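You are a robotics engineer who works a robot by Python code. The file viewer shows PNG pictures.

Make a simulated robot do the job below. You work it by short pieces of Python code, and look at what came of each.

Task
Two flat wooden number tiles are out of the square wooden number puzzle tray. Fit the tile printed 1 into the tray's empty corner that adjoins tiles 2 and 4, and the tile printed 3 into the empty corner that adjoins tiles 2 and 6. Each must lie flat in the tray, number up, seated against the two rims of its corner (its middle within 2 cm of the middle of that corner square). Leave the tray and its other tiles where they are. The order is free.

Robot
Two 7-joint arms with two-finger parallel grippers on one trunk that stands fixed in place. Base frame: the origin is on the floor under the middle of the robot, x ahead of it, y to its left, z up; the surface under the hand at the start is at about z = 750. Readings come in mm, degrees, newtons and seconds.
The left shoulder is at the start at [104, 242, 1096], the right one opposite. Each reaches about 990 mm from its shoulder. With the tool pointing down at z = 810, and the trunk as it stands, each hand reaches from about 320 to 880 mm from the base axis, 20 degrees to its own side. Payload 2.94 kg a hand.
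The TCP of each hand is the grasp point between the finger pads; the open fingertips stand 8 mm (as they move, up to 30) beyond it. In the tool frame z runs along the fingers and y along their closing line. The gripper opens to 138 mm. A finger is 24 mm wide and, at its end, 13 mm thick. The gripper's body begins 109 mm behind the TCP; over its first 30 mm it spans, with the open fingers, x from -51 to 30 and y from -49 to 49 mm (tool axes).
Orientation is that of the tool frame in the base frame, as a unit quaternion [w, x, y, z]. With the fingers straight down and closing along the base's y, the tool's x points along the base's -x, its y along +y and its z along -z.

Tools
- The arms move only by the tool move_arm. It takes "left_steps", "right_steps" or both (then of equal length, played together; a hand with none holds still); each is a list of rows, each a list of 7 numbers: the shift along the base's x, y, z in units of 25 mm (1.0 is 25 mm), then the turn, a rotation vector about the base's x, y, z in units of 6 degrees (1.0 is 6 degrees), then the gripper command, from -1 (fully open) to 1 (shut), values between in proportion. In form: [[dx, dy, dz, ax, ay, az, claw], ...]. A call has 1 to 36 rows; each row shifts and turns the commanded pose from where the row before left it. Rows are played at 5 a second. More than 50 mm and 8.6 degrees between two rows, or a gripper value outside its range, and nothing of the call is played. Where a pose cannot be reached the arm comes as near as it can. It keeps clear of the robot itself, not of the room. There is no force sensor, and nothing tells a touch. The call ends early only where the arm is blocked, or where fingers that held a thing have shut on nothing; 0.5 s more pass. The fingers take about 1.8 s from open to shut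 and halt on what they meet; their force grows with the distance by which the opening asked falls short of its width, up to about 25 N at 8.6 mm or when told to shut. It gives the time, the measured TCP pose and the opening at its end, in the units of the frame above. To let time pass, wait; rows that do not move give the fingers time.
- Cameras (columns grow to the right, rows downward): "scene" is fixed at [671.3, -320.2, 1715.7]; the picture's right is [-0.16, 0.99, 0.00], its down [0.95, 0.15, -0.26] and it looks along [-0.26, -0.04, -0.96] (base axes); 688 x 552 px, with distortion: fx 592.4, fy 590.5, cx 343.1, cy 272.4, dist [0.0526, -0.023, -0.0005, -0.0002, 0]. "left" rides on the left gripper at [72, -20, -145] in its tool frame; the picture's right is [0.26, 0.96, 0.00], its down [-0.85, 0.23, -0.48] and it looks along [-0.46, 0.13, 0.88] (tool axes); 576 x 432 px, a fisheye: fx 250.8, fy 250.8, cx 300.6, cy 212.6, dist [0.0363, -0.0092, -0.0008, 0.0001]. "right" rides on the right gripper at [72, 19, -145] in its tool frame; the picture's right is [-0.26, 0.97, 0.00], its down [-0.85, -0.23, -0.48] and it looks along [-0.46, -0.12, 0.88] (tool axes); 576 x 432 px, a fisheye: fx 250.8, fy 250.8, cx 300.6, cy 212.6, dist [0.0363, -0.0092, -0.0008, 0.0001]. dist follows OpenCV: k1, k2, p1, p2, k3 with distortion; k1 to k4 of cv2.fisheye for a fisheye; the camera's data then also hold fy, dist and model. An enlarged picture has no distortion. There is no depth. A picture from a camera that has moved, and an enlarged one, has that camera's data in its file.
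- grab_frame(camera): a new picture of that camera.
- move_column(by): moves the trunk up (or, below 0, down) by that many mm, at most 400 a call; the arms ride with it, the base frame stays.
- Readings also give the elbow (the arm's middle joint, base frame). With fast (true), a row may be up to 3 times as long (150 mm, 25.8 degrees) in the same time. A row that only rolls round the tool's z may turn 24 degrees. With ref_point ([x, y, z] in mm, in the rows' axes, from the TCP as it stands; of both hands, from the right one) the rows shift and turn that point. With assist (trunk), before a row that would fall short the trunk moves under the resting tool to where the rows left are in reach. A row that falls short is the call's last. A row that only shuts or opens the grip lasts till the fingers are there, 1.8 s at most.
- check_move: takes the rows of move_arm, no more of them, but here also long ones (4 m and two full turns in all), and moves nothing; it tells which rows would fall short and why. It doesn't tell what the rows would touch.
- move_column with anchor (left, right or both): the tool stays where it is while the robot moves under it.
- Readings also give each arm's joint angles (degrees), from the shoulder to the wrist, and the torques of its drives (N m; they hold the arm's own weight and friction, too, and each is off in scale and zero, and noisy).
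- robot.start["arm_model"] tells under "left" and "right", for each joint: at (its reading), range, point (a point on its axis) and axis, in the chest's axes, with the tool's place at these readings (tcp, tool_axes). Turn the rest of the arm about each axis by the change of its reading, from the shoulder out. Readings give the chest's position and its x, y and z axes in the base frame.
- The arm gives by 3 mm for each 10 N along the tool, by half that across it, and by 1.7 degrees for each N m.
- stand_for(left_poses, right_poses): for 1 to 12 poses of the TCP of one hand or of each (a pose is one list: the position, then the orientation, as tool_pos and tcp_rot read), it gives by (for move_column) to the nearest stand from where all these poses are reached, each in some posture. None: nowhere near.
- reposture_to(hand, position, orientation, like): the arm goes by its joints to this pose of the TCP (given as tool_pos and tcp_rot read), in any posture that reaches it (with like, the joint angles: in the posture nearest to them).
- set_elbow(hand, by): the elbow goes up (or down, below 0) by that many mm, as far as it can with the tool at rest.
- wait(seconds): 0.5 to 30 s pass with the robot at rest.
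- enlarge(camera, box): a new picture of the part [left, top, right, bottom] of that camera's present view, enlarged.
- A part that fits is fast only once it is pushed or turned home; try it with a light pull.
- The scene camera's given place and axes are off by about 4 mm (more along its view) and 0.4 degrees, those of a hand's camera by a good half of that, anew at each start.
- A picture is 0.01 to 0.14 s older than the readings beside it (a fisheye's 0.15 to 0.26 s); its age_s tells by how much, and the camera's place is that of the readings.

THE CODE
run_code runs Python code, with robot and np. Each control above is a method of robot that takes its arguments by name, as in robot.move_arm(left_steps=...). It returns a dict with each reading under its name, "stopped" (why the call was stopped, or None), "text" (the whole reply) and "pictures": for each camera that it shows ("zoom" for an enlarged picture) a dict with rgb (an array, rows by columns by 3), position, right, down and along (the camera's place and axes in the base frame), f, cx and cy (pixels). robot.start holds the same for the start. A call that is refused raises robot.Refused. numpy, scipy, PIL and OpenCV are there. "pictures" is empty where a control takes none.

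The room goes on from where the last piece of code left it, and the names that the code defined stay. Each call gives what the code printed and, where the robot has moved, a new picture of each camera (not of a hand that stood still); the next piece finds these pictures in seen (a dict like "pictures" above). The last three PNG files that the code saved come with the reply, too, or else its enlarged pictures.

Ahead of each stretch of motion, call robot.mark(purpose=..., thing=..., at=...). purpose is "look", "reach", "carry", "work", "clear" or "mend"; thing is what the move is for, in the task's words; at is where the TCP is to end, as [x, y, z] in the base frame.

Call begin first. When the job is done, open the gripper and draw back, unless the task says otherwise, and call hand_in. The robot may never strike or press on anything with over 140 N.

Request:
begin()

```text
The code runs in /workdir/runs/start0.
t: 0.0
left_tool_pos: [432.6, 1.1, 967.6]
left_tcp_rot: [0.0, 0.0, 1.0, 0.0]
left_grip_width: 138.2
left_joint angles: [97.6, 39.2, -57.0, 107.2, -80.9, 104.4, -89.8]
left_joint torques: [21.33, 9.89, 10.54, -1.65, 1.78, -0.09, -0.19]
left_elbow: [468.5, 332.9, 1132.0]
right_tool_pos: [466.8, -552.6, 1012.6]
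right_tcp_rot: [0.0, 0.0, 1.0, 0.0]
right_grip_width: 137.9
right_joint angles: [28.0, 121.5, -12.2, 108.6, 121.3, -87.2, 17.8]
right_joint torques: [10.47, 16.18, 11.45, -6.44, -0.69, -0.25, -0.15]
right_elbow: [112.9, -570.0, 1271.8]
trunk travel left (down, up): [-250.0, 484.0]
chest position: [58.4, -0.8, 1079.4]
chest axes: [[0.9863, 0.0001, -0.1653], [0.0, 1.0, 0.0003], [0.1653, -0.0003, 0.9863]]
at 0 s; pictures: scene, right, left
```

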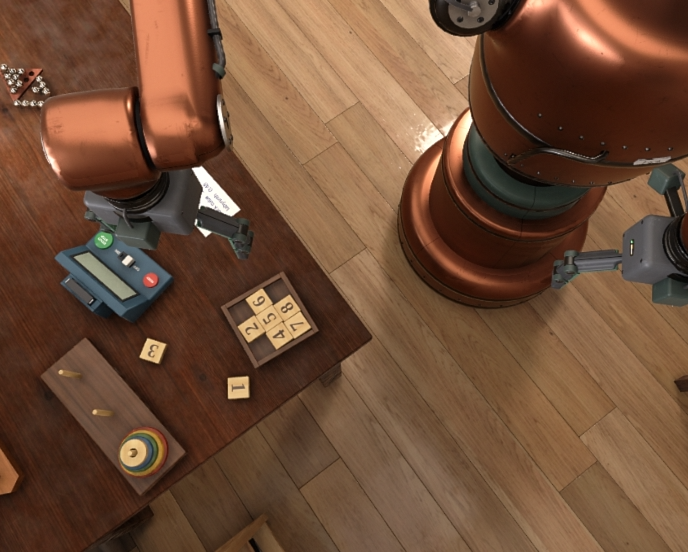

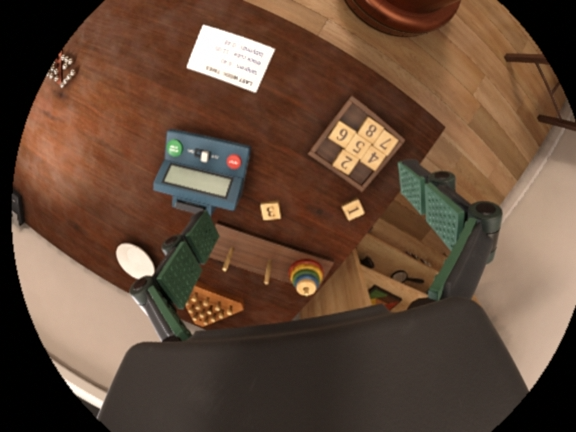

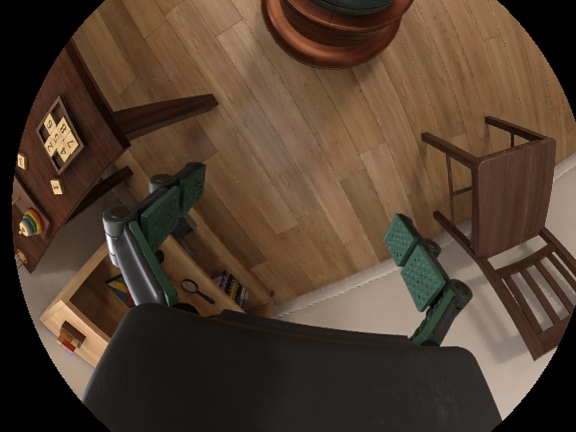

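```python
from PIL import Image
import cv2
print(robot.start.keys())
for k,v in robot.start['pictures'].items():
    print(k,{a:b for a,b in v.items() if a!='rgb'})
print(robot.start['arm_model']['right'])
z1=robot.enlarge(camera='scene',box=[205,260,335,380])['pictures']['zoom']
z2=robot.enlarge(camera='scene',box=[130,310,265,420])['pictures']['zoom']
z3=robot.enlarge(camera='right',box=[250,85,420,235])['pictures']['zoom']
for z in (z1,z2,z3): print(z['rgb'].shape,{a:b for a,b in z.items() if a!='rgb'})
```

```text
dict_keys(['stopped', 'text', 't', 'left_tool_pos', 'left_tcp_rot', 'left_grip_width', 'left_joint angles', 'left_joint torques', 'left_elbow', 'right_tool_pos', 'right_tcp_rot', 'right_grip_width', 'right_joint angles', 'right_joint torques', 'right_elbow', 'trunk travel left (down, up)', 'chest position', 'chest axes', 'pictures', 'arm_model'])
scene {'position': array([ 671.3, -320.2, 1715.7]), 'right': array([-0.1556,  0.9878,  0.    ]), 'down': array([ 0.9532,  0.1501, -0.2623]), 'along': array([-0.2591, -0.0408, -0.965 ]), 'f': 592.4, 'cx': 343.1, 'cy': 272.4, 'fy': 590.5, 'dist': array([ 0.0526, -0.023 , -0.0005, -0.0002,  0.    ]), 'model': 'radial', 'age_s': 0.045}
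right {'position': array([ 396.4, -533.5, 1159. ]), 'right': array([0.2604, 0.9655, 0.0016]), 'down': array([ 0.8488, -0.2298,  0.4762]), 'along': array([ 0.4601, -0.1227, -0.8793]), 'f': 250.8, 'cx': 300.6, 'cy': 212.6, 'fy': 250.8, 'dist': array([ 0.0363, -0.0092, -0.0008,  0.0001]), 'model': 'fisheye', 'age_s': 0.219}
left {'position': array([ 360.1,  -19.3, 1110.1]), 'right': array([-2.626e-01,  9.649e-01,  9.000e-04]), 'down': array([0.8486, 0.2305, 0.4762]), 'along': array([ 0.4592,  0.1258, -0.8793]), 'f': 250.8, 'cx': 300.6, 'cy': 212.6, 'fy': 250.8, 'dist': array([ 0.0363, -0.0092, -0.0008,  0.0001]), 'model': 'fisheye', 'age_s': 0.216}
{'at': [27.99, 121.49, -12.17, 108.56, 121.26, -87.25, 17.76], 'range': [[-66.0, 170.0], [-23.0, 147.0], [-147.0, 147.0], [2.0, 144.0], [-164.0, 164.0], [-115.0, 115.0], [-172.0, 172.0]], 'point': [[19.6, -174.6, 0.2], [29.8, -247.8, 2.6], [16.8, -344.5, 58.2], [16.8, -569.2, 196.9], [127.6, -561.0, 226.7], [369.6, -551.6, 255.7], [378.7, -551.7, 201.5]], 'axis': [[-0.0002, -0.9552, 0.2958], [-0.8829, -0.1388, -0.4486], [-0.1161, -0.8611, 0.4949], [-0.2587, 0.5073, 0.822], [0.946, 0.305, 0.1095], [0.3011, -0.9522, 0.0511], [0.1651, -0.0008, -0.9863]], 'slides': [False, False, False, False, False, False, False], 'tcp': [412.1, -551.8, 2.3], 'tool_axes': [[-0.9863, -0.0005, -0.1651], [-0.0004, 1.0, -0.0008], [0.1651, -0.0008, -0.9863]]}
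(548, 688, 3) {'position': array([ 671.3, -320.2, 1715.7]), 'right': array([-0.1556,  0.9878,  0.    ]), 'down': array([ 0.9532,  0.1501, -0.2623]), 'along': array([-0.2591, -0.0408, -0.965 ]), 'f': 2699.1, 'cx': 676.0, 'cy': 56.6, 'age_s': 0.045}
(548, 688, 3) {'position': array([ 671.3, -320.2, 1715.7]), 'right': array([-0.1556,  0.9878,  0.    ]), 'down': array([ 0.9532,  0.1501, -0.2623]), 'along': array([-0.2591, -0.0408, -0.965 ]), 'f': 2948.5, 'cx': 1064.2, 'cy': -186.8, 'age_s': 0.045}
(576, 576, 3) {'position': array([ 396.4, -533.5, 1159. ]), 'right': array([0.2604, 0.9655, 0.0016]), 'down': array([ 0.8488, -0.2298,  0.4762]), 'along': array([ 0.4601, -0.1227, -0.8793]), 'f': 736.4, 'cx': 163.3, 'cy': 472.7, 'age_s': 0.219}
at 0 s; pictures: 002_zoom.png, 003_zoom.png, 004_zoom.png
```

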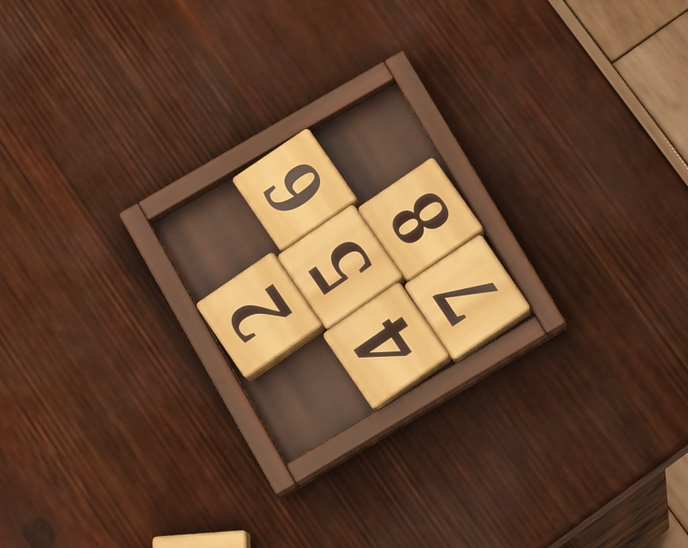

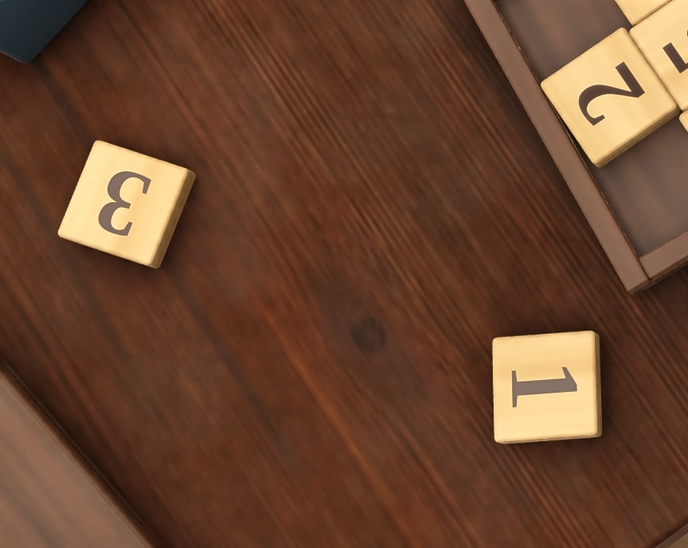

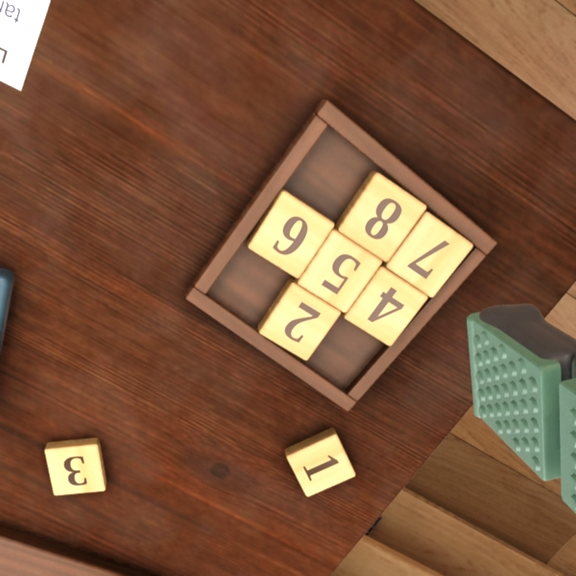

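```python
def save(z,name,s=1):
    im=Image.fromarray(z['rgb'])
    if s!=1: im=im.resize((int(im.width*s),int(im.height*s)),Image.LANCZOS)
    im.save(name)
zs=robot.enlarge(camera='scene',box=[212,268,328,372])['pictures']['zoom']
zr=robot.enlarge(camera='right',box=[305,92,409,196])['pictures']['zoom']
zl=robot.enlarge(camera='left',box=[10,90,110,200])['pictures']['zoom']
for z in (zs,zr,zl): print(z['rgb'].shape,{a:b for a,b in z.items() if a!='rgb'})
```

```text
(548, 688, 3) {'position': array([ 671.3, -320.2, 1715.7]), 'right': array([-0.1556,  0.9878,  0.    ]), 'down': array([ 0.9532,  0.1501, -0.2623]), 'along': array([-0.2591, -0.0408, -0.965 ]), 'f': 3114.2, 'cx': 727.1, 'cy': 23.0, 'age_s': 0.045}
(576, 576, 3) {'position': array([ 396.4, -533.5, 1159. ]), 'right': array([0.2604, 0.9655, 0.0016]), 'down': array([ 0.8488, -0.2298,  0.4762]), 'along': array([ 0.4601, -0.1227, -0.8793]), 'f': 1186.4, 'cx': -16.8, 'cy': 654.3, 'age_s': 0.219}
(576, 576, 3) {'position': array([ 360.1,  -19.3, 1110.1]), 'right': array([-2.626e-01,  9.649e-01,  9.000e-04]), 'down': array([0.8486, 0.2305, 0.4762]), 'along': array([ 0.4592,  0.1258, -0.8793]), 'f': 276.5, 'cx': 592.7, 'cy': 592.7, 'age_s': 0.216}
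at 0 s; pictures: 005_zoom.png, 006_zoom.png, 007_zoom.png
```

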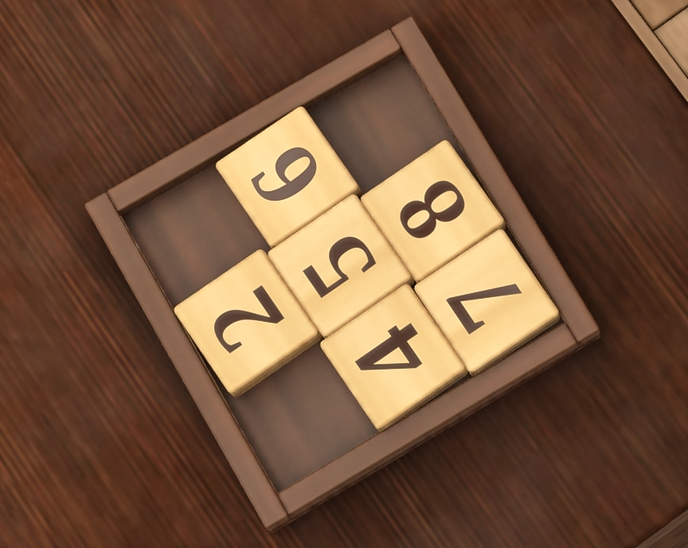

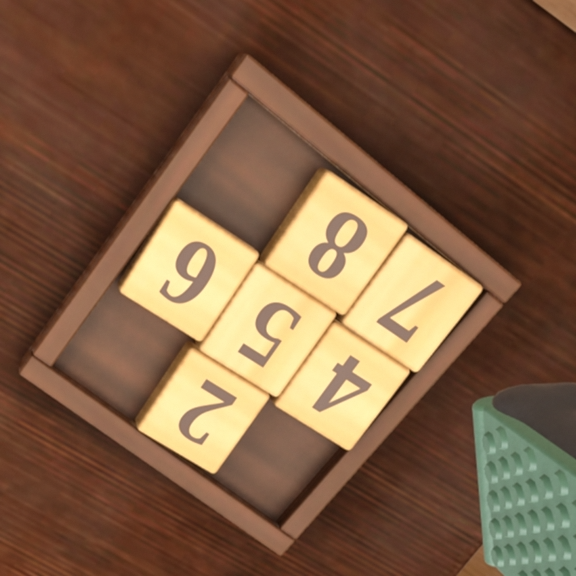

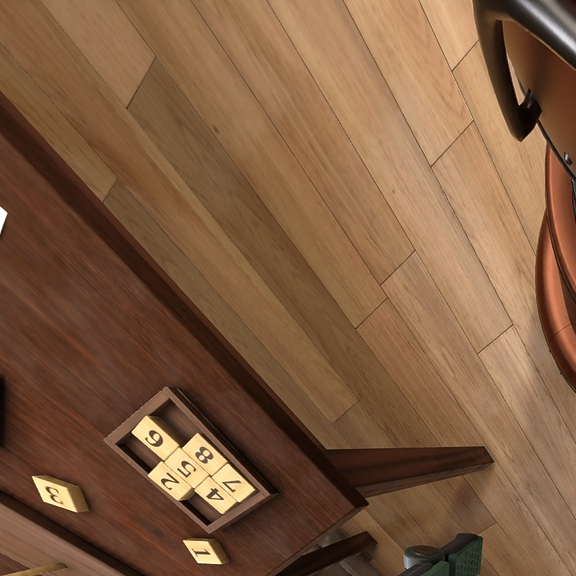

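```python
def ray(c,u,v):
    d=c['right']*(u-c['cx'])/c['f']+c['down']*(v-c['cy'])/c['f']+c['along']
    return c['position'],d/np.linalg.norm(d)
def onz(c,u,v,z):
    p,d=ray(c,u,v); return p+d*(z-p[2])/d[2]
def tri(*obs):
    A=np.zeros((3,3));b=np.zeros(3);R=[]
    for c,u,v in obs:
        p,d=ray(c,u,v);M=np.eye(3)-np.outer(d,d);A+=M;b+=M@p;R.append((M,p))
    x=np.linalg.solve(A,b)
    return x,[round(float(np.linalg.norm(M@(x-p))),1) for M,p in R]
def proj(c,P):
    P=np.asarray(P,float)-c['position']
    M=np.array([c['right'],c['down'],c['along']]).T
    q=P@np.linalg.inv(M).T
    return np.stack([q[...,0]/q[...,2]*c['f']+c['cx'],q[...,1]/q[...,2]*c['f']+c['cy']],-1)
np.set_printoptions(precision=2,suppress=True)
for n,a,b,c in [('c9',(410,17),(246,53),(166,387)),('c3',(85,204),(20,372),(104,440)),('c1',(268,530),(283,555),(208,533)),('c7',(599,331),(521,285),(271,496)),
  ('t2a',(174,308),(136,427),(148,477)),('t2b',(232,395),(215,474),(171,500)),('t8',(445,139),(325,169),(197,434)),('t6',(301,106),(177,199),(147,416))]:
    print(n,tri((zs,*a),(zr,*b)),tri((zl,*c),(zr,*b)),tri((zs,*a),(zr,*b),(zl,*c)))
zl2=robot.enlarge(camera='left',box=[35,95,90,180])['pictures']['zoom']
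zr1=robot.enlarge(camera='right',box=[325,180,385,240])['pictures']['zoom']
zr3=robot.enlarge(camera='right',box=[240,180,300,240])['pictures']['zoom']
for z in (zl2,zr1,zr3): print(z['rgb'].shape,{a:b for a,b in z.items() if a!='rgb'})
```

```text
c9 (array([ 428.03, -460.08,  760.28]), [0.7, 0.7]) (array([ 427.38, -458.92,  756.36]), [0.5, 0.5]) (array([ 427.46, -459.88,  756.16]), [1.3, 1.1, 0.7])
c3 (array([ 503.72, -549.42,  759.99]), [0.7, 0.7]) (array([ 502.9 , -549.11,  755.39]), [1.7, 1.7]) (array([ 503.1 , -550.08,  755.02]), [1.1, 1.9, 1.7])
c1 (array([ 594.18, -473.14,  760.27]), [0.7, 0.7]) (array([ 591.88, -472.7 ,  758.93]), [2.3, 2.3]) (array([ 593.12, -473.55,  757.81]), [1.4, 2.1, 2.9])
c7 (array([ 518.37, -384.03,  761.04]), [0.4, 0.4]) (array([ 518.49, -382.47,  757.38]), [0.7, 0.7]) (array([ 518.38, -383.34,  757.44]), [1.3, 1.1, 0.8])
t2a (array([ 532.04, -515.14,  761.94]), [0.4, 0.4]) (array([ 532.13, -514.74,  758.84]), [0.7, 0.7]) (array([ 532.05, -515.29,  758.87]), [0.8, 1.0, 0.7])
t2b (array([ 555.81, -491.88,  762.6 ]), [0.5, 0.5]) (array([ 552.76, -491.96,  765.09]), [1.7, 1.7]) (array([ 554.27, -492.37,  763.66]), [1.9, 1.1, 2.7])
t8 (array([ 466.11, -441.76,  762.58]), [0.5, 0.5]) (array([ 466.05, -440.74,  759.61]), [0.3, 0.3]) (array([ 466.01, -441.47,  759.59]), [1.0, 0.8, 0.5])
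t6 (array([ 462.75, -488.14,  763.28]), [0.7, 0.7]) (array([ 462.06, -487.15,  758.61]), [1.0, 1.0]) (array([ 462.15, -488.19,  758.38]), [1.4, 1.5, 1.1])
(576, 576, 3) {'position': array([ 360.1,  -19.3, 1110.1]), 'right': array([-0.26,  0.96,  0.  ]), 'down': array([0.85, 0.23, 0.48]), 'along': array([ 0.46,  0.13, -0.88]), 'f': 291.5, 'cx': 624.9, 'cy': 624.9, 'age_s': 0.216}
(576, 576, 3) {'position': array([ 396.4, -533.5, 1159. ]), 'right': array([0.26, 0.97, 0.  ]), 'down': array([ 0.85, -0.23,  0.48]), 'along': array([ 0.46, -0.12, -0.88]), 'f': 2148.8, 'cx': -193.4, 'cy': 311.0, 'age_s': 0.219}
(576, 576, 3) {'position': array([ 396.4, -533.5, 1159. ]), 'right': array([0.26, 0.97, 0.  ]), 'down': array([ 0.85, -0.23,  0.48]), 'along': array([ 0.46, -0.12, -0.88]), 'f': 2148.8, 'cx': 555.9, 'cy': 310.4, 'age_s': 0.219}
at 0 s; pictures: 008_zoom.png, 009_zoom.png, 010_zoom.png
```

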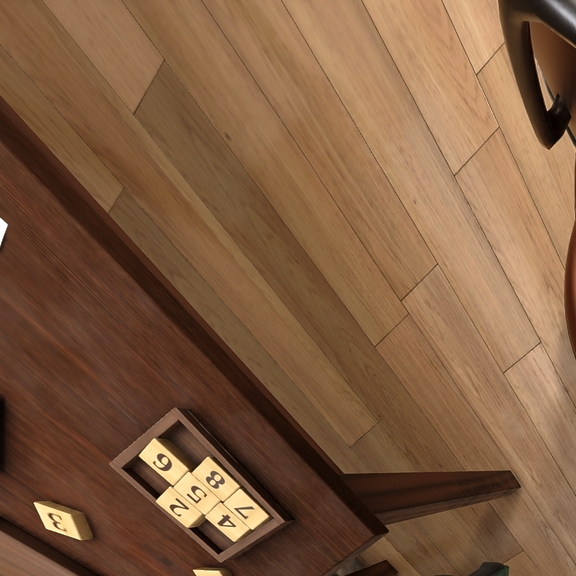

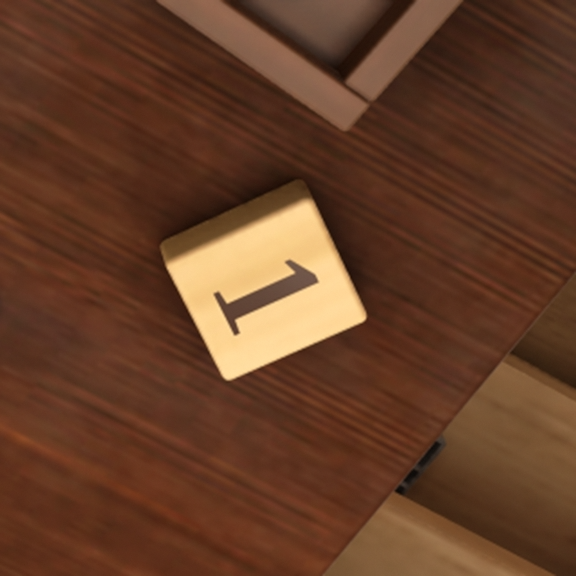

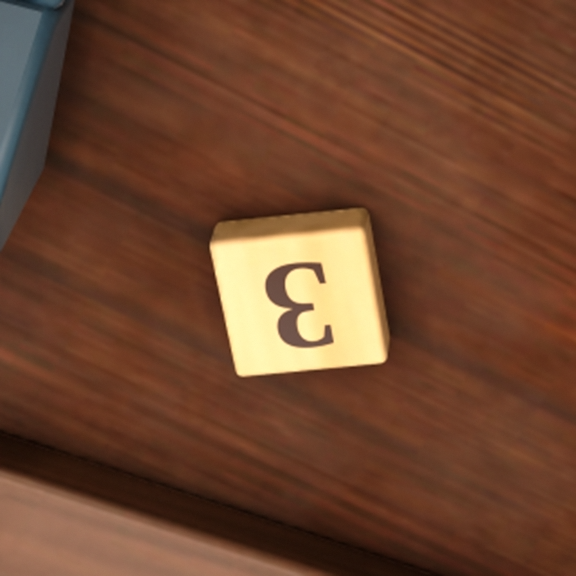

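```python
from scipy.ndimage import map_coordinates
def rect(c,ctr,ang,z,half,s=8):
    a=np.radians(ang);U=np.array([np.cos(a),np.sin(a),0]);V=np.array([-np.sin(a),np.cos(a),0])
    g=(np.arange(int(2*half*s))+0.5)/s-half
    uu,vv=np.meshgrid(g,-g)
    P=np.array([ctr[0],ctr[1],z])+uu[...,None]*U+vv[...,None]*V
    q=proj(c,P).astype(np.float32)
    return cv2.remap(c['rgb'],q[...,0],q[...,1],cv2.INTER_CUBIC)
def grid(im,half,s,step=10):
    im=im.copy()
    for k in range(-int(half//step)*step,int(half)+1,step):
        p=int((k+half)*s)
        cv2.line(im,(p,0),(p,12),(0,255,0),1);cv2.line(im,(0,p),(12,p),(0,255,0),1)
        cv2.putText(im,str(k),(p-10,24),0,0.35,(0,255,0));cv2.putText(im,str(-k),(14,p+4),0,0.35,(0,255,0))
        for j in range(-int(half//step)*step,int(half)+1,step):
            cv2.circle(im,(p,int((j+half)*s)),1,(0,255,0),-1)
    return im
C=np.mean([[428.03,-460.08],[503.72,-549.42],[594.18,-473.14],[518.37,-384.03]],0);print(C)
print(np.degrees(np.arctan2(-473.14+549.42,594.18-503.72)),np.hypot(-473.14+549.42,594.18-503.72))
Image.fromarray(grid(rect(zs,C,40.1,762,65),65,8)).save('a.png')
Image.fromarray(grid(rect(zr,C,40.1,762,65),65,8)).save('b.png')
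for n,a,b in [('1a',(492,338),(166,265)),('1b',(594,330),(310,196)),('1c',(598,436),(368,320)),('1d',(495,443),(226,382))]:
    print(n,tri((z2,*a),(zr1,*b)))
for n,a,b in [('3a',(95,139),(209,243)),('3b',(190,169),(364,226)),('3c',(153,266),(388,362)),('3d',(57,235),(237,377))]:
    print(n,tri((z2,*a),(zr3,*b)))
print('3 bottom',tri((z2,197,174),(zr3,368,207)))
print('knot',tri((z2,368,335),(z3,220,470)))
```

```text
[ 511.07 -466.67]
40.139114863527666 118.32856797916546
1a (array([ 615.07, -514.31,  758.92]), [0.5, 0.5])
1b (array([ 607.42, -482.64,  758.27]), [0.5, 0.5])
1c (array([ 639.99, -475.01,  757.61]), [0.4, 0.4])
1d (array([ 647.24, -506.89,  757.6 ]), [0.5, 0.5])
3a (array([ 572.32, -655.99,  757.31]), [0.6, 0.6])
3b (array([ 577.05, -623.32,  757.14]), [0.4, 0.4])
3c (array([ 609.63, -628.07,  756.88]), [0.2, 0.2])
3d (array([ 604.73, -660.96,  756.85]), [0.4, 0.4])
3 bottom (array([ 577.33, -623.47,  747.6 ]), [0.6, 0.6])
knot (array([ 619.69, -556.42,  747.24]), [0.8, 0.8])
at 0 s; pictures: a.png, b.png
```

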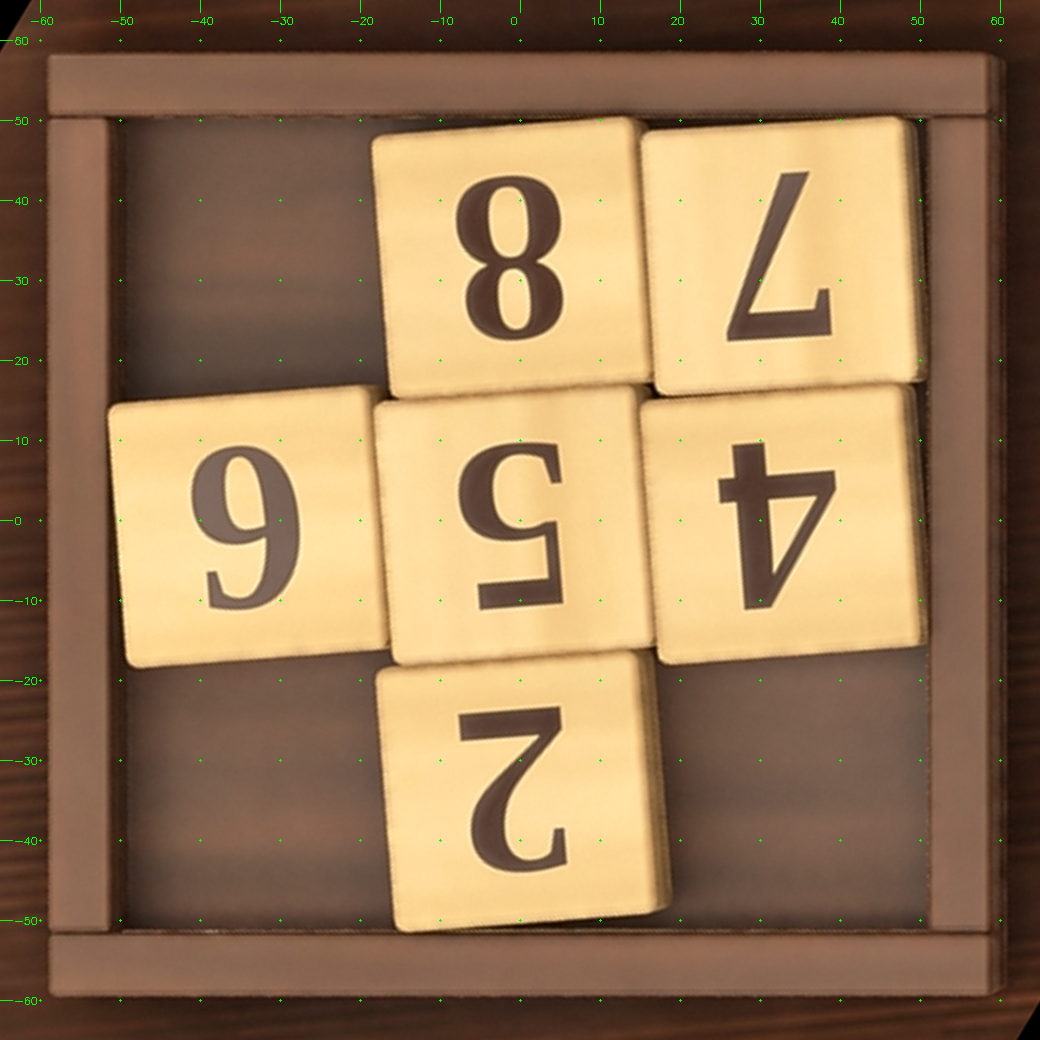

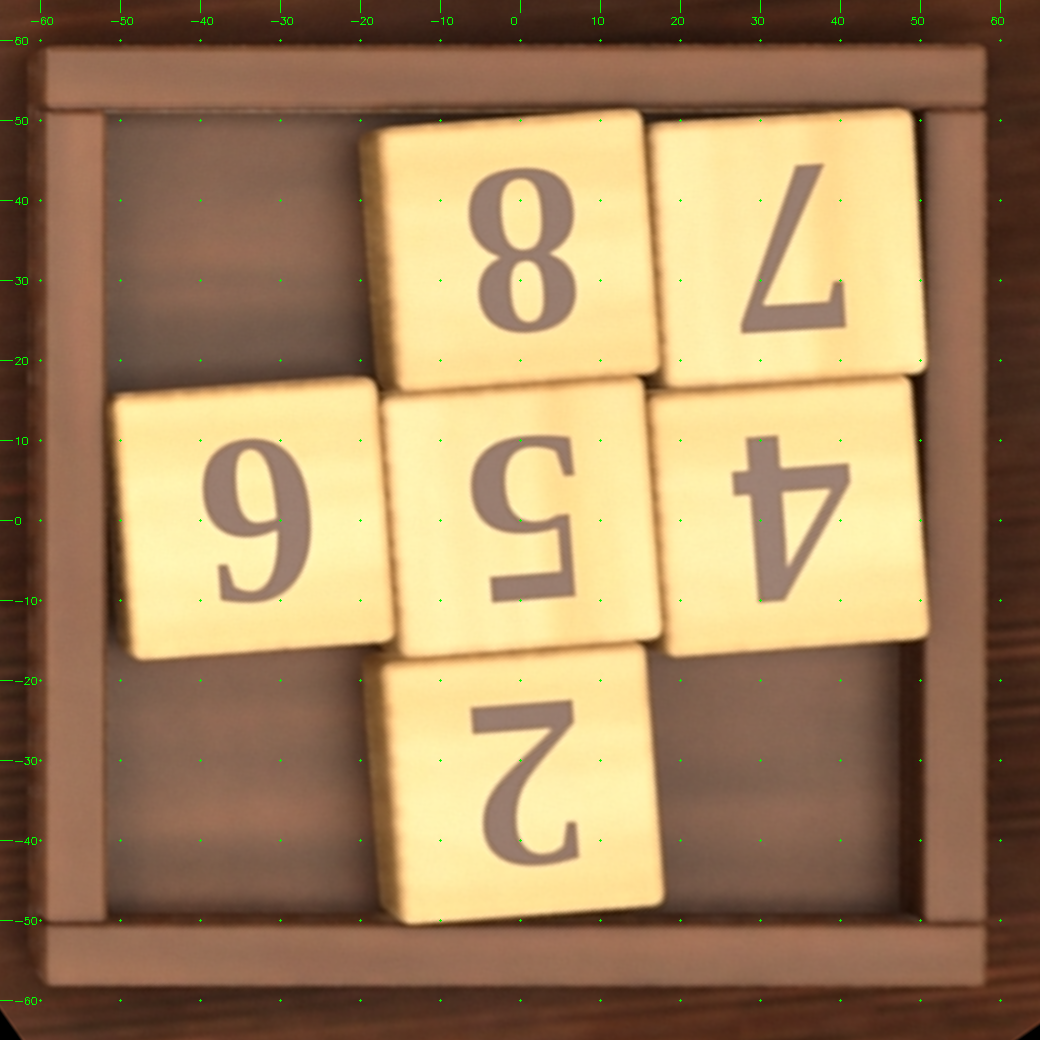

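```python
from scipy.spatial.transform import Rotation as Rot
def Rq(q): return Rot.from_quat([q[1],q[2],q[3],q[0]])
R0=Rq([0,0,1,0])
def Ryaw(y): return Rot.from_euler('z',y,degrees=True)*R0
def claw(w): return float(np.clip(1-2*w/138,-1,1))
def ease(n):
    t=np.arange(n+1)/n; return t*t*(3-2*t)
def rows_from(P,Y,G):
    P=np.array(P,float);Y=np.array(Y,float)
    return [[*map(float,(P[i+1]-P[i])/25),0.0,0.0,float((Y[i+1]-Y[i])/6),float(G[i])] for i in range(len(P)-1)]
st=robot.start
print(repr(st['right_tool_pos']),repr(st['right_tcp_rot']),st['pictures']['right']['position'].tolist())
V0=dict(pos=np.array(st['right_tool_pos']),q=np.array(st['right_tcp_rot']),full=st['pictures']['right'],zooms=[zr,zr1,zr3,z3])
for b in ([185,15,281,111],[215,95,311,191],[370,150,466,246],[135,205,231,301]):
    V0['zooms'].append(robot.enlarge(camera='right',box=b)['pictures']['zoom'])
zsf=robot.enlarge(camera='scene',box=[170,185,285,277])['pictures']['zoom']
P=[st['right_tool_pos'],[627.4,-494.7,830],[627.4,-494.7,783],[627.4,-494.7,815],[558,-470.6,815],[558,-470.6,788],[558,-470.6,820],[591,-642,820],[591,-642,783],[591,-642,820],[507,-513.6,820],[507,-513.6,788]]
Y=[0,13.6,13.6,13.6,-138,-138,-138,-98.7,-98.7,-98.7,-138,-138]
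print(robot.check_move(right_steps=rows_from(P,Y,[0]*20))['text'])
```

```text
[466.8, -552.6, 1012.6] [0.0, 0.0, 1.0, 0.0] [396.4, -533.5, 1159.0]
every row is in reach
at 0 s; pictures: scene, 013_zoom.png, 014_zoom.png, 015_zoom.png
```

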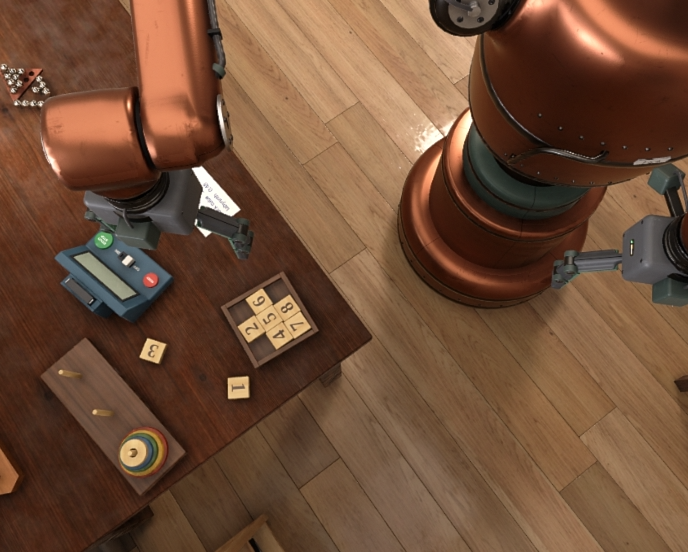

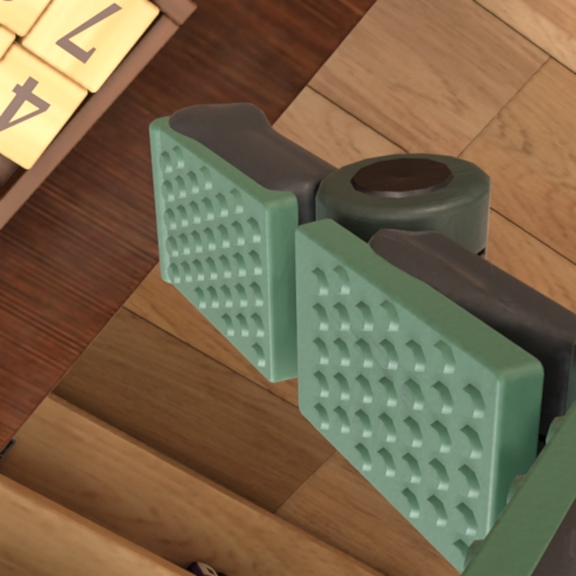

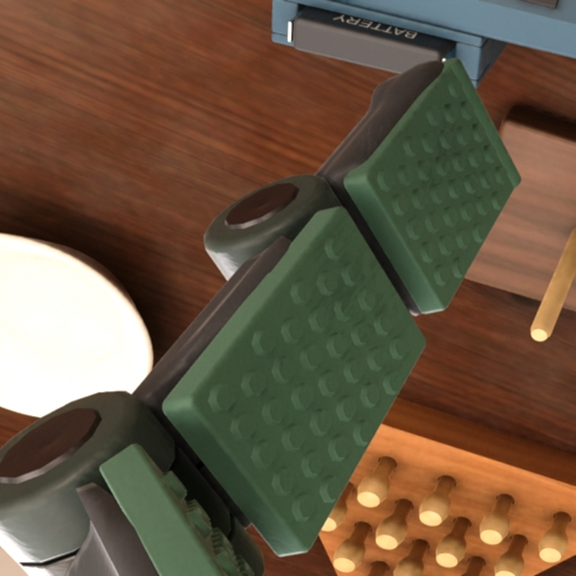

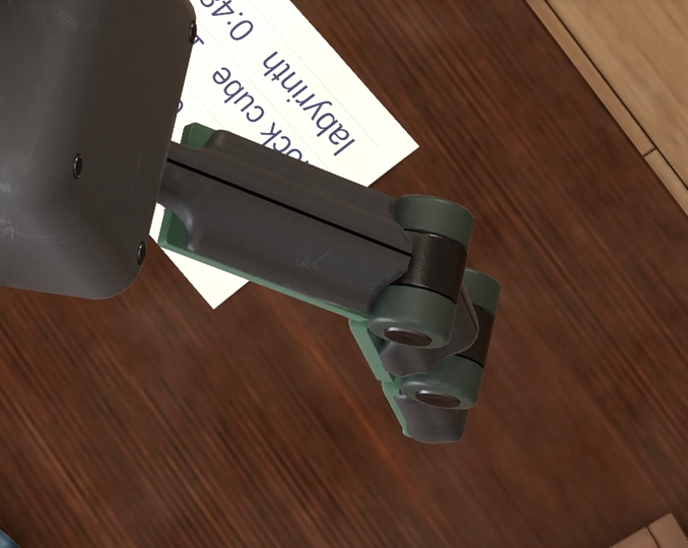

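```python
cur=dict(pos=np.array(st['right_tool_pos'],float),q=np.array(st['right_tcp_rot'],float))
def ypr(q): return (Rq(q)*R0.inv()).as_euler('zxy',degrees=True)
def play(rows):
    global last
    r=robot.move_arm(right_steps=rows); last=r
    cur['pos']=np.array(r['right_tool_pos'],float);cur['q']=np.array(r['right_tcp_rot'],float)
    print('t',r['t'],'stopped',r['stopped'],'pos',cur['pos'],'yaw,tilt',ypr(cur['q']),'q',r['right_tcp_rot'],'w',r['right_grip_width'])
    print(' joints',r['right_joint angles'],'torq',r['right_joint torques'])
    return r
tgt=np.array([627.4,-494.7,830.]);n=12;e=ease(n)
robot.mark(purpose='reach',thing='tile 1',at=[627.4,-494.7,783])
P=cur['pos']+np.outer(e,tgt-cur['pos']);Y=13.6*e
G=[claw(138+(48-138)*min(1,(i+1)/9)) for i in range(n)]
r=play(rows_from(P,Y,G))
cmd=dict(pos=tgt.copy(),yaw=13.6)
```

```text
t 3.8 stopped None pos [ 626.3 -494.7  831.8] yaw,tilt [13.67 -0.33 -0.15] q [0.001, -0.119, 0.993, -0.003] w 48.5
 joints [51.0, 73.2, -29.7, 95.2, 81.3, -100.7, 14.8] torq [19.37, 14.84, 12.64, 1.48, -0.63, -0.29, -0.13]
at 4 s; pictures: scene, right
```

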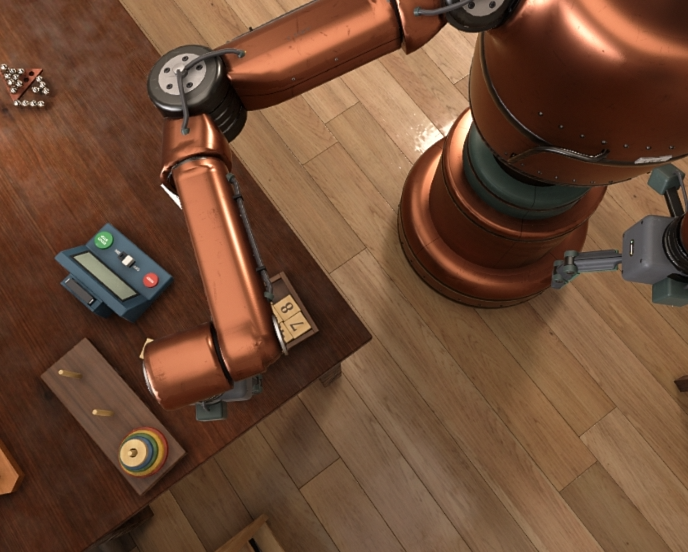

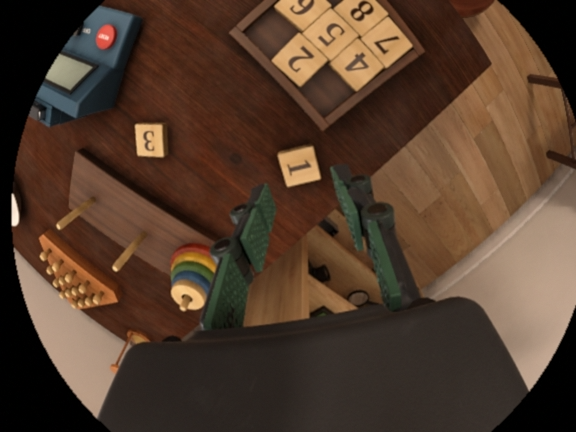

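```python
def Z(b,cam='right'): return robot.enlarge(camera=cam,box=b)['pictures']['zoom']
def info(z): print(z['rgb'].shape,z['position'].tolist(),z['right'].tolist(),z['down'].tolist(),z['along'].tolist(),z['f'],z['cx'],z['cy'])
V1=dict(pos=cur['pos'].copy(),q=cur['q'].copy(),full=seen['right'],zooms=[Z([105,95,201,191]),Z([190,100,290,200]),Z([225,0,425,135]),Z([280,35,376,131]),Z([245,130,360,245])])
info(last['pictures']['right']) if 'right' in last['pictures'] else None
info(seen['right'])
for z in V1['zooms']: info(z)
for V in (V0,V1):
    z=V['zooms'][0];R=Rq(V['q']).inv()
    print(R.apply(z['position']-V['pos']),R.apply(z['right']).round(4).tolist(),R.apply(z['down']).round(4).tolist(),R.apply(z['along']).round(4).tolist())
```

```text
(432, 576, 3) [552.2, -490.5, 976.8] [0.0273, 0.9996, -0.0058] [0.8784, -0.0212, 0.4776] [0.4772, -0.0181, -0.8786] 250.8 300.6 212.6
(576, 576, 3) [552.2, -490.5, 976.8] [0.0273, 0.9996, -0.0058] [0.8784, -0.0212, 0.4776] [0.4772, -0.0181, -0.8786] 900.2 952.0 614.9
(576, 576, 3) [552.2, -490.5, 976.8] [0.0273, 0.9996, -0.0058] [0.8784, -0.0212, 0.4776] [0.4772, -0.0181, -0.8786] 1249.6 627.8 638.4
(576, 576, 3) [552.2, -490.5, 976.8] [0.0273, 0.9996, -0.0058] [0.8784, -0.0212, 0.4776] [0.4772, -0.0181, -0.8786] 512.5 207.6 684.4
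(576, 576, 3) [552.2, -490.5, 976.8] [0.0273, 0.9996, -0.0058] [0.8784, -0.0212, 0.4776] [0.4772, -0.0181, -0.8786] 1084.5 140.9 941.0
(576, 576, 3) [552.2, -490.5, 976.8] [0.0273, 0.9996, -0.0058] [0.8784, -0.0212, 0.4776] [0.4772, -0.0181, -0.8786] 1196.2 277.9 416.1
[  70.4   19.1 -146.4] [-0.2604, 0.9655, -0.0016] [-0.8488, -0.2298, -0.4762] [-0.4601, -0.1227, 0.8793]
[  70.82   20.69 -145.22] [-0.2627, 0.9649, 0.0002] [-0.8491, -0.2311, -0.4751] [-0.4583, -0.1249, 0.88]
at 4 s; pictures: 022_zoom.png, 023_zoom.png, 024_zoom.png
```

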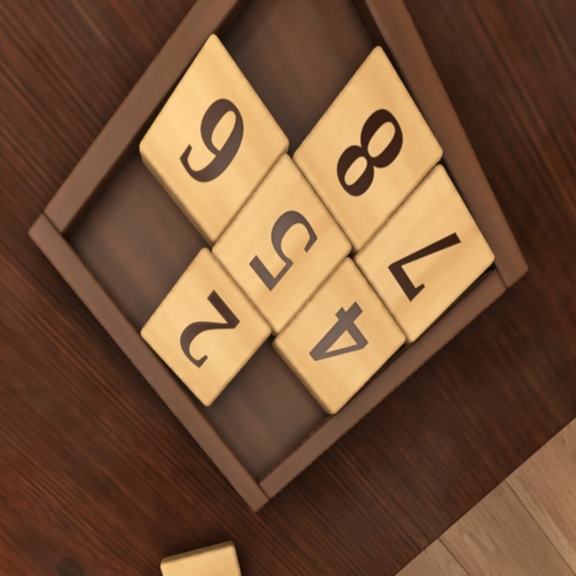

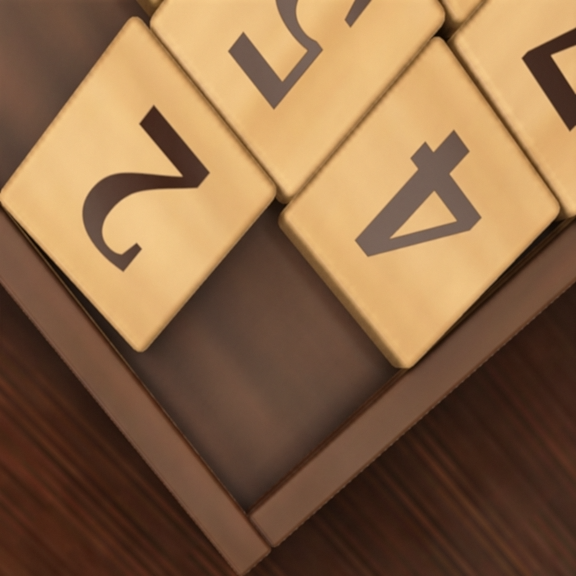

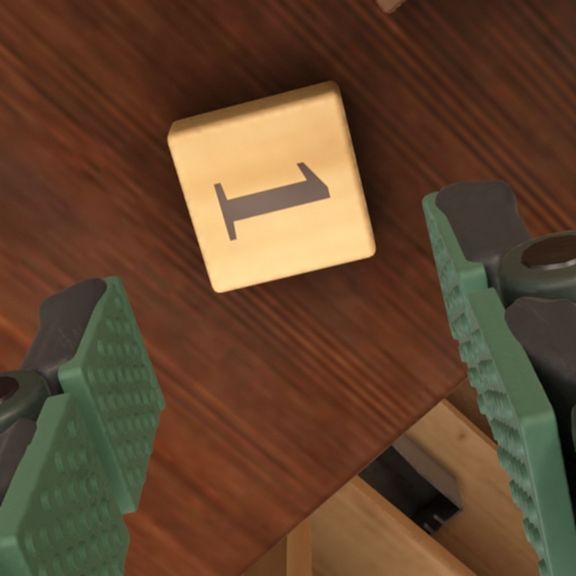

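```python
from scipy.optimize import least_squares
def camR(c): return Rot.from_matrix(np.array([c['right'],c['down'],c['along']]).T)
def withpose(z,pos,R):
    M=R.as_matrix();d=dict(z);d['position']=np.array(pos);d['right'],d['down'],d['along']=M[:,0],M[:,1],M[:,2];return d
def setpose(V,pos=None,R=None):
    z=V['zooms'][0]
    V['cp']=z['position'].copy() if pos is None else pos; V['cR']=camR(z) if R is None else R
def cams(V): return [withpose(z,V['cp'],V['cR']) for z in V['zooms']]
def best(V,P,half):
    b=None
    K=np.array(P)+np.array([[1,1,0],[1,-1,0],[-1,1,0],[-1,-1,0]])*half
    for c in cams(V):
        if ((K-c['position'])@c['along']).min()<=0: continue
        q=proj(c,K);h,w=c['rgb'].shape[:2]
        if q.min()>=0 and q[:,0].max()<w-1 and q[:,1].max()<h-1 and (b is None or c['f']>b['f']): b=c
    return b
def mosaic(V,ctr,ang,z,half,s):
    out=None
    for c in sorted(cams(V),key=lambda c:c['f']):
        im=rect(c,ctr,ang,z,half,s);m=dict(c);m['rgb']=np.full(c['rgb'].shape[:2],255,np.uint8)
        mk=rect(m,ctr,ang,z,half,s)==255
        mk=cv2.erode(mk.astype(np.uint8),np.ones((7,7)))>0
        if out is None: out=im
        else: out[mk]=im[mk]
    return out
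def glyph(V,P,rad=14):
    c=best(V,P,10.5)
    if c is None: return None
    P=np.array(P,float);s=10;half=16
    g=(np.arange(2*half*s)+0.5)/s-half;uu,vv=np.meshgrid(g,-g)
    for it in range(3):
        im=rect(c,P,0,P[2],half,s).astype(float)[...,1]
        disk=uu**2+vv**2<rad**2
        hi=np.percentile(im[disk],65);lo=np.percentile(im[disk],7)
        if hi-lo<30: return None
        n,lab,stt,cen=cv2.connectedComponentsWithStats((im<(hi+lo)/2).astype(np.uint8))
        m=np.zeros_like(disk)
        for k in range(1,n):
            x,y,w,h,a=stt[k]
            if x>0 and y>0 and x+w<im.shape[1] and y+h<im.shape[0] and a>500 and disk[int(cen[k][1]),int(cen[k][0])]: m|=lab==k
        if m.sum()==0: return None
        P=P+[uu[m].mean(),vv[m].mean(),0]
    return P,m.sum()/s/s
def nrm(V,P):
    q=V['cR'].inv().apply(np.array(P)-V['cp']);return q/np.linalg.norm(q,axis=-1,keepdims=True)
VS=dict(zooms=[zs,z1,z2])
for V in (V0,V1,VS): setpose(V)
a=np.radians(40.1);U=np.array([np.cos(a),np.sin(a)]);Vv=np.array([-np.sin(a),np.cos(a)])
G0={k:np.array([*(C+U*u*33.3+Vv*v*33.3),762.5]) for k,(u,v) in {'2':(0,-1),'4':(1,0),'5':(0,0),'6':(-1,0),'7':(1,1),'8':(0,1)}.items()}
G0['1']=np.array([627.4,-494.7,757.7]);G0['3']=np.array([591,-642,757.3])
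for k,P in G0.items():
    o=[glyph(V,P) for V in (V0,V1,VS)]
    print(k,o)
    if o[0] and o[1]:
        c0=cams(V0)[0];c1=cams(V1)[0]
        print('   ',tri((c0,*proj(c0,o[0][0])),(c1,*proj(c1,o[1][0]))))
Image.fromarray(np.hstack([mosaic(V,[560,-530],0,747.5,150,2.2) for V in (V0,V1,VS)])).save('a.png')
```

```text
2 [(array([ 531.93, -491.12,  762.5 ]), np.float64(117.10999999999999)), (array([ 528.39, -491.31,  762.5 ]), np.float64(116.04)), (array([ 531.54, -492.6 ,  762.5 ]), np.float64(115.49000000000001))]
    (array([ 529.3 , -491.6 ,  769.98]), [0.3, 0.3])
4 [(array([ 535.38, -444.79,  762.5 ]), np.float64(136.16)), (array([ 531.87, -445.08,  762.5 ]), np.float64(140.01)), (array([ 534.87, -446.42,  762.5 ]), np.float64(134.20999999999998))]
    (array([ 532.62, -446.65,  770.39]), [0.1, 0.1])
5 [(array([ 511.18, -466.32,  762.5 ]), np.float64(116.77000000000001)), (array([ 507.68, -466.57,  762.5 ]), np.float64(117.85999999999999)), (array([ 510.77, -467.89,  762.5 ]), np.float64(114.6))]
    (array([ 509.15, -467.43,  769.51]), [0.1, 0.1])
6 [(array([ 485.8 , -487.15,  762.5 ]), np.float64(142.57999999999998)), (array([ 482.39, -487.31,  762.5 ]), np.float64(141.43)), (array([ 485.49, -488.61,  762.5 ]), np.float64(143.42000000000002))]
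    (array([ 484.4 , -487.63,  768.54]), [0.2, 0.2])
7 [(array([ 516.9 , -421.17,  762.5 ]), np.float64(94.56)), (array([ 513.36, -421.56,  762.5 ]), np.float64(91.13)), (array([ 516.37, -422.9 ,  762.5 ]), np.float64(93.74))]
    (array([ 514.67, -423.53,  769.67]), [0.3, 0.3])
8 [(array([ 489.6, -440.6,  762.5]), np.float64(158.54000000000002)), (array([ 486.14, -440.86,  762.5 ]), np.float64(152.35)), (array([ 489.2 , -442.21,  762.5 ]), np.float64(155.31))]
    (array([ 488.09, -442.22,  768.87]), [0.1, 0.1])
1 [(array([ 627.97, -494.76,  757.7 ]), np.float64(104.16)), (array([ 624.31, -495.13,  757.7 ]), np.float64(106.96)), (array([ 627.48, -496.2 ,  757.7 ]), np.float64(105.78))]
    (array([ 620.54, -495.41,  770.03]), [0.6, 0.6])
3 [(array([ 590.95, -642.94,  757.3 ]), np.float64(115.95)), (array([ 587.38, -643.28,  757.3 ]), np.float64(116.09)), (array([ 590.75, -644.23,  757.3 ]), np.float64(117.46))]
    (array([ 587.47, -640.82,  762.27]), [1.2, 1.2])
at 4 s; pictures: a.png
```

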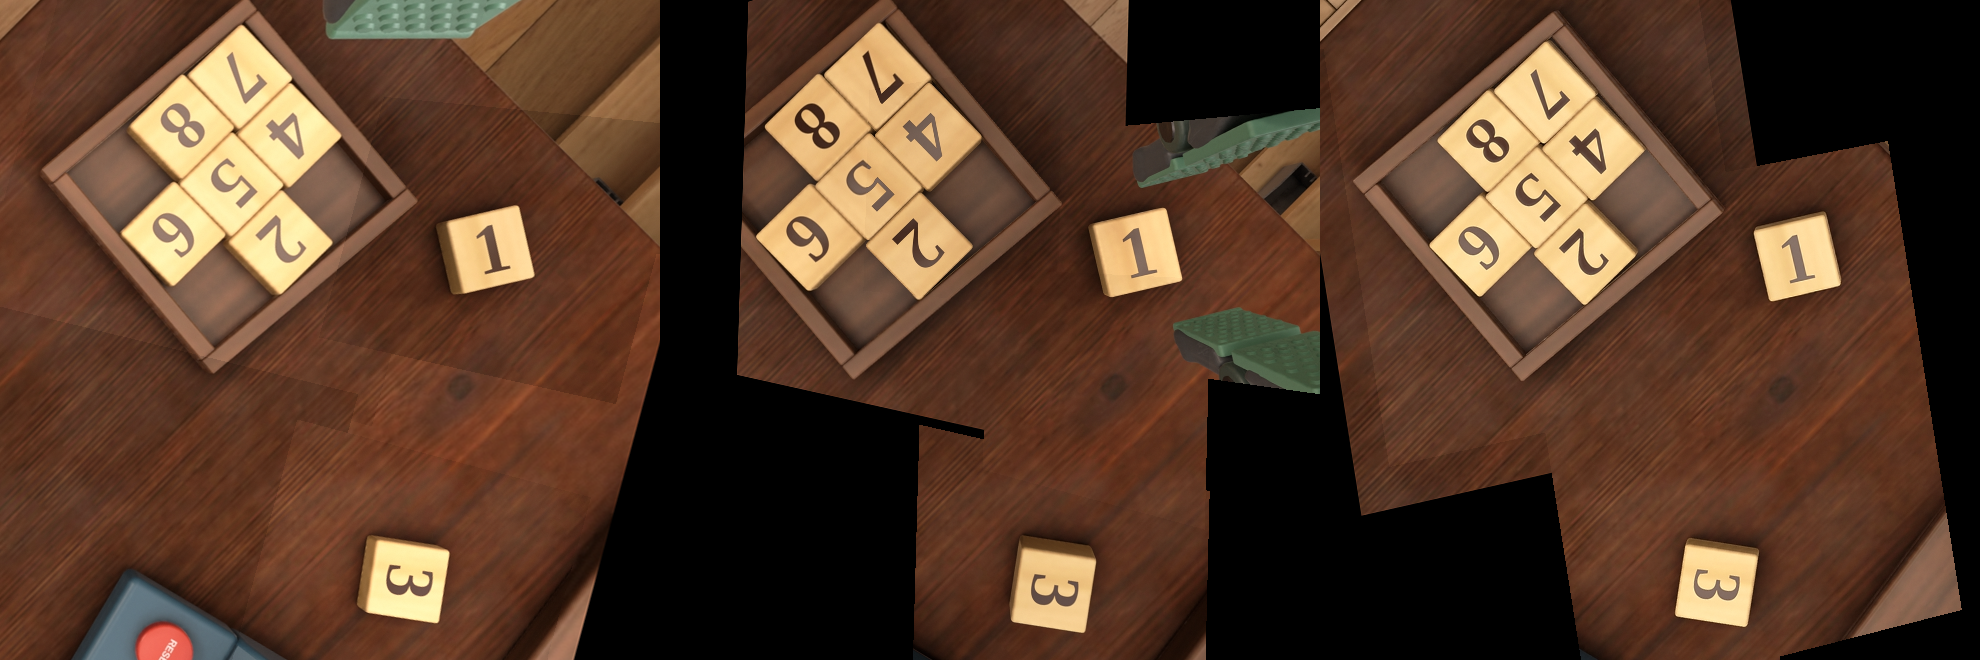

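```python
CT=np.array([72,19.3,-145.3]); RT=Rot.from_matrix(np.array([[-0.2615,0.9652,-0.0007],[-0.849,-0.2305,-0.4757],[-0.4592,-0.1238,0.8797]]).T)
def crop(z,u,v,h=60,s=6):
    im=Image.fromarray(z['rgb']).crop((u-h,v-h,u+h,v+h)).resize((2*h*s,2*h*s),Image.BICUBIC);im=np.array(im)
    im=(255*(im/255.)**0.7).astype(np.uint8)
    for k in range((u-h)//10*10+10,u+h,10):
        p=int((k-(u-h)+0.5)*s);cv2.putText(im,str(k),(p-10,12),0,0.35,(255,255,0))
        for j in range((v-h)//10*10+10,v+h,10):
            q=int((j-(v-h)+0.5)*s);cv2.circle(im,(p,q),1,(255,255,0),-1);cv2.putText(im,str(j),(0,q+4),0,0.35,(255,255,0))
    return im
fA=V0['zooms'][-2];fB=V0['zooms'][-1];f1=V1['zooms'][-1]
Image.fromarray(np.vstack([np.hstack([crop(fB,460,95),crop(fA,195,140)]),np.hstack([crop(f1,100,320),crop(f1,465,220)])])).save('a.png')
def tcam(z): return withpose(z,CT,RT)
def onplane(c,u,v,ax,val):
    p,d=ray(c,u,v); return p+d*(val-p[ax])/d[ax]
print(onplane(tcam(fA),149,124,1,69),onplane(tcam(fA),161,279,1,69))
print(onplane(tcam(fB),458,58,1,-69),onplane(tcam(fB),521,181,1,-69))
print(onplane(tcam(f1),422,198,1,24.2),onplane(tcam(f1),119,277,1,-24.2),onplane(tcam(f1),166,405,1,-24.2))
def rectplane(c,O,A,B,ha,hb,s):
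    ga=(np.arange(int(2*ha*s))+0.5)/s-ha;gb=(np.arange(int(2*hb*s))+0.5)/s-hb
    aa,bb=np.meshgrid(ga,gb);P=np.array(O,float)+aa[...,None]*np.array(A)+bb[...,None]*np.array(B)
    q=proj(c,P).astype(np.float32);return cv2.remap(c['rgb'],q[...,0],q[...,1],cv2.INTER_CUBIC)
ims=[rectplane(tcam(z),[0,y,z0],[1,0,0],[0,0,1],20,25,10) for z,y,z0 in((fA,69,0),(fB,-69,0),(f1,-24.2,20))]
Image.fromarray(np.hstack(ims)).save('b.png')
```

```text
[12.23 69.    5.73] [-10.98  69.     5.67]
[ 10.01 -69.    11.7 ] [-14.21 -69.    11.56]
[24.27 24.2  -8.02] [  9.08 -24.2   35.31] [-15.61 -24.2   36.16]
at 4 s; pictures: a.png, b.png
```

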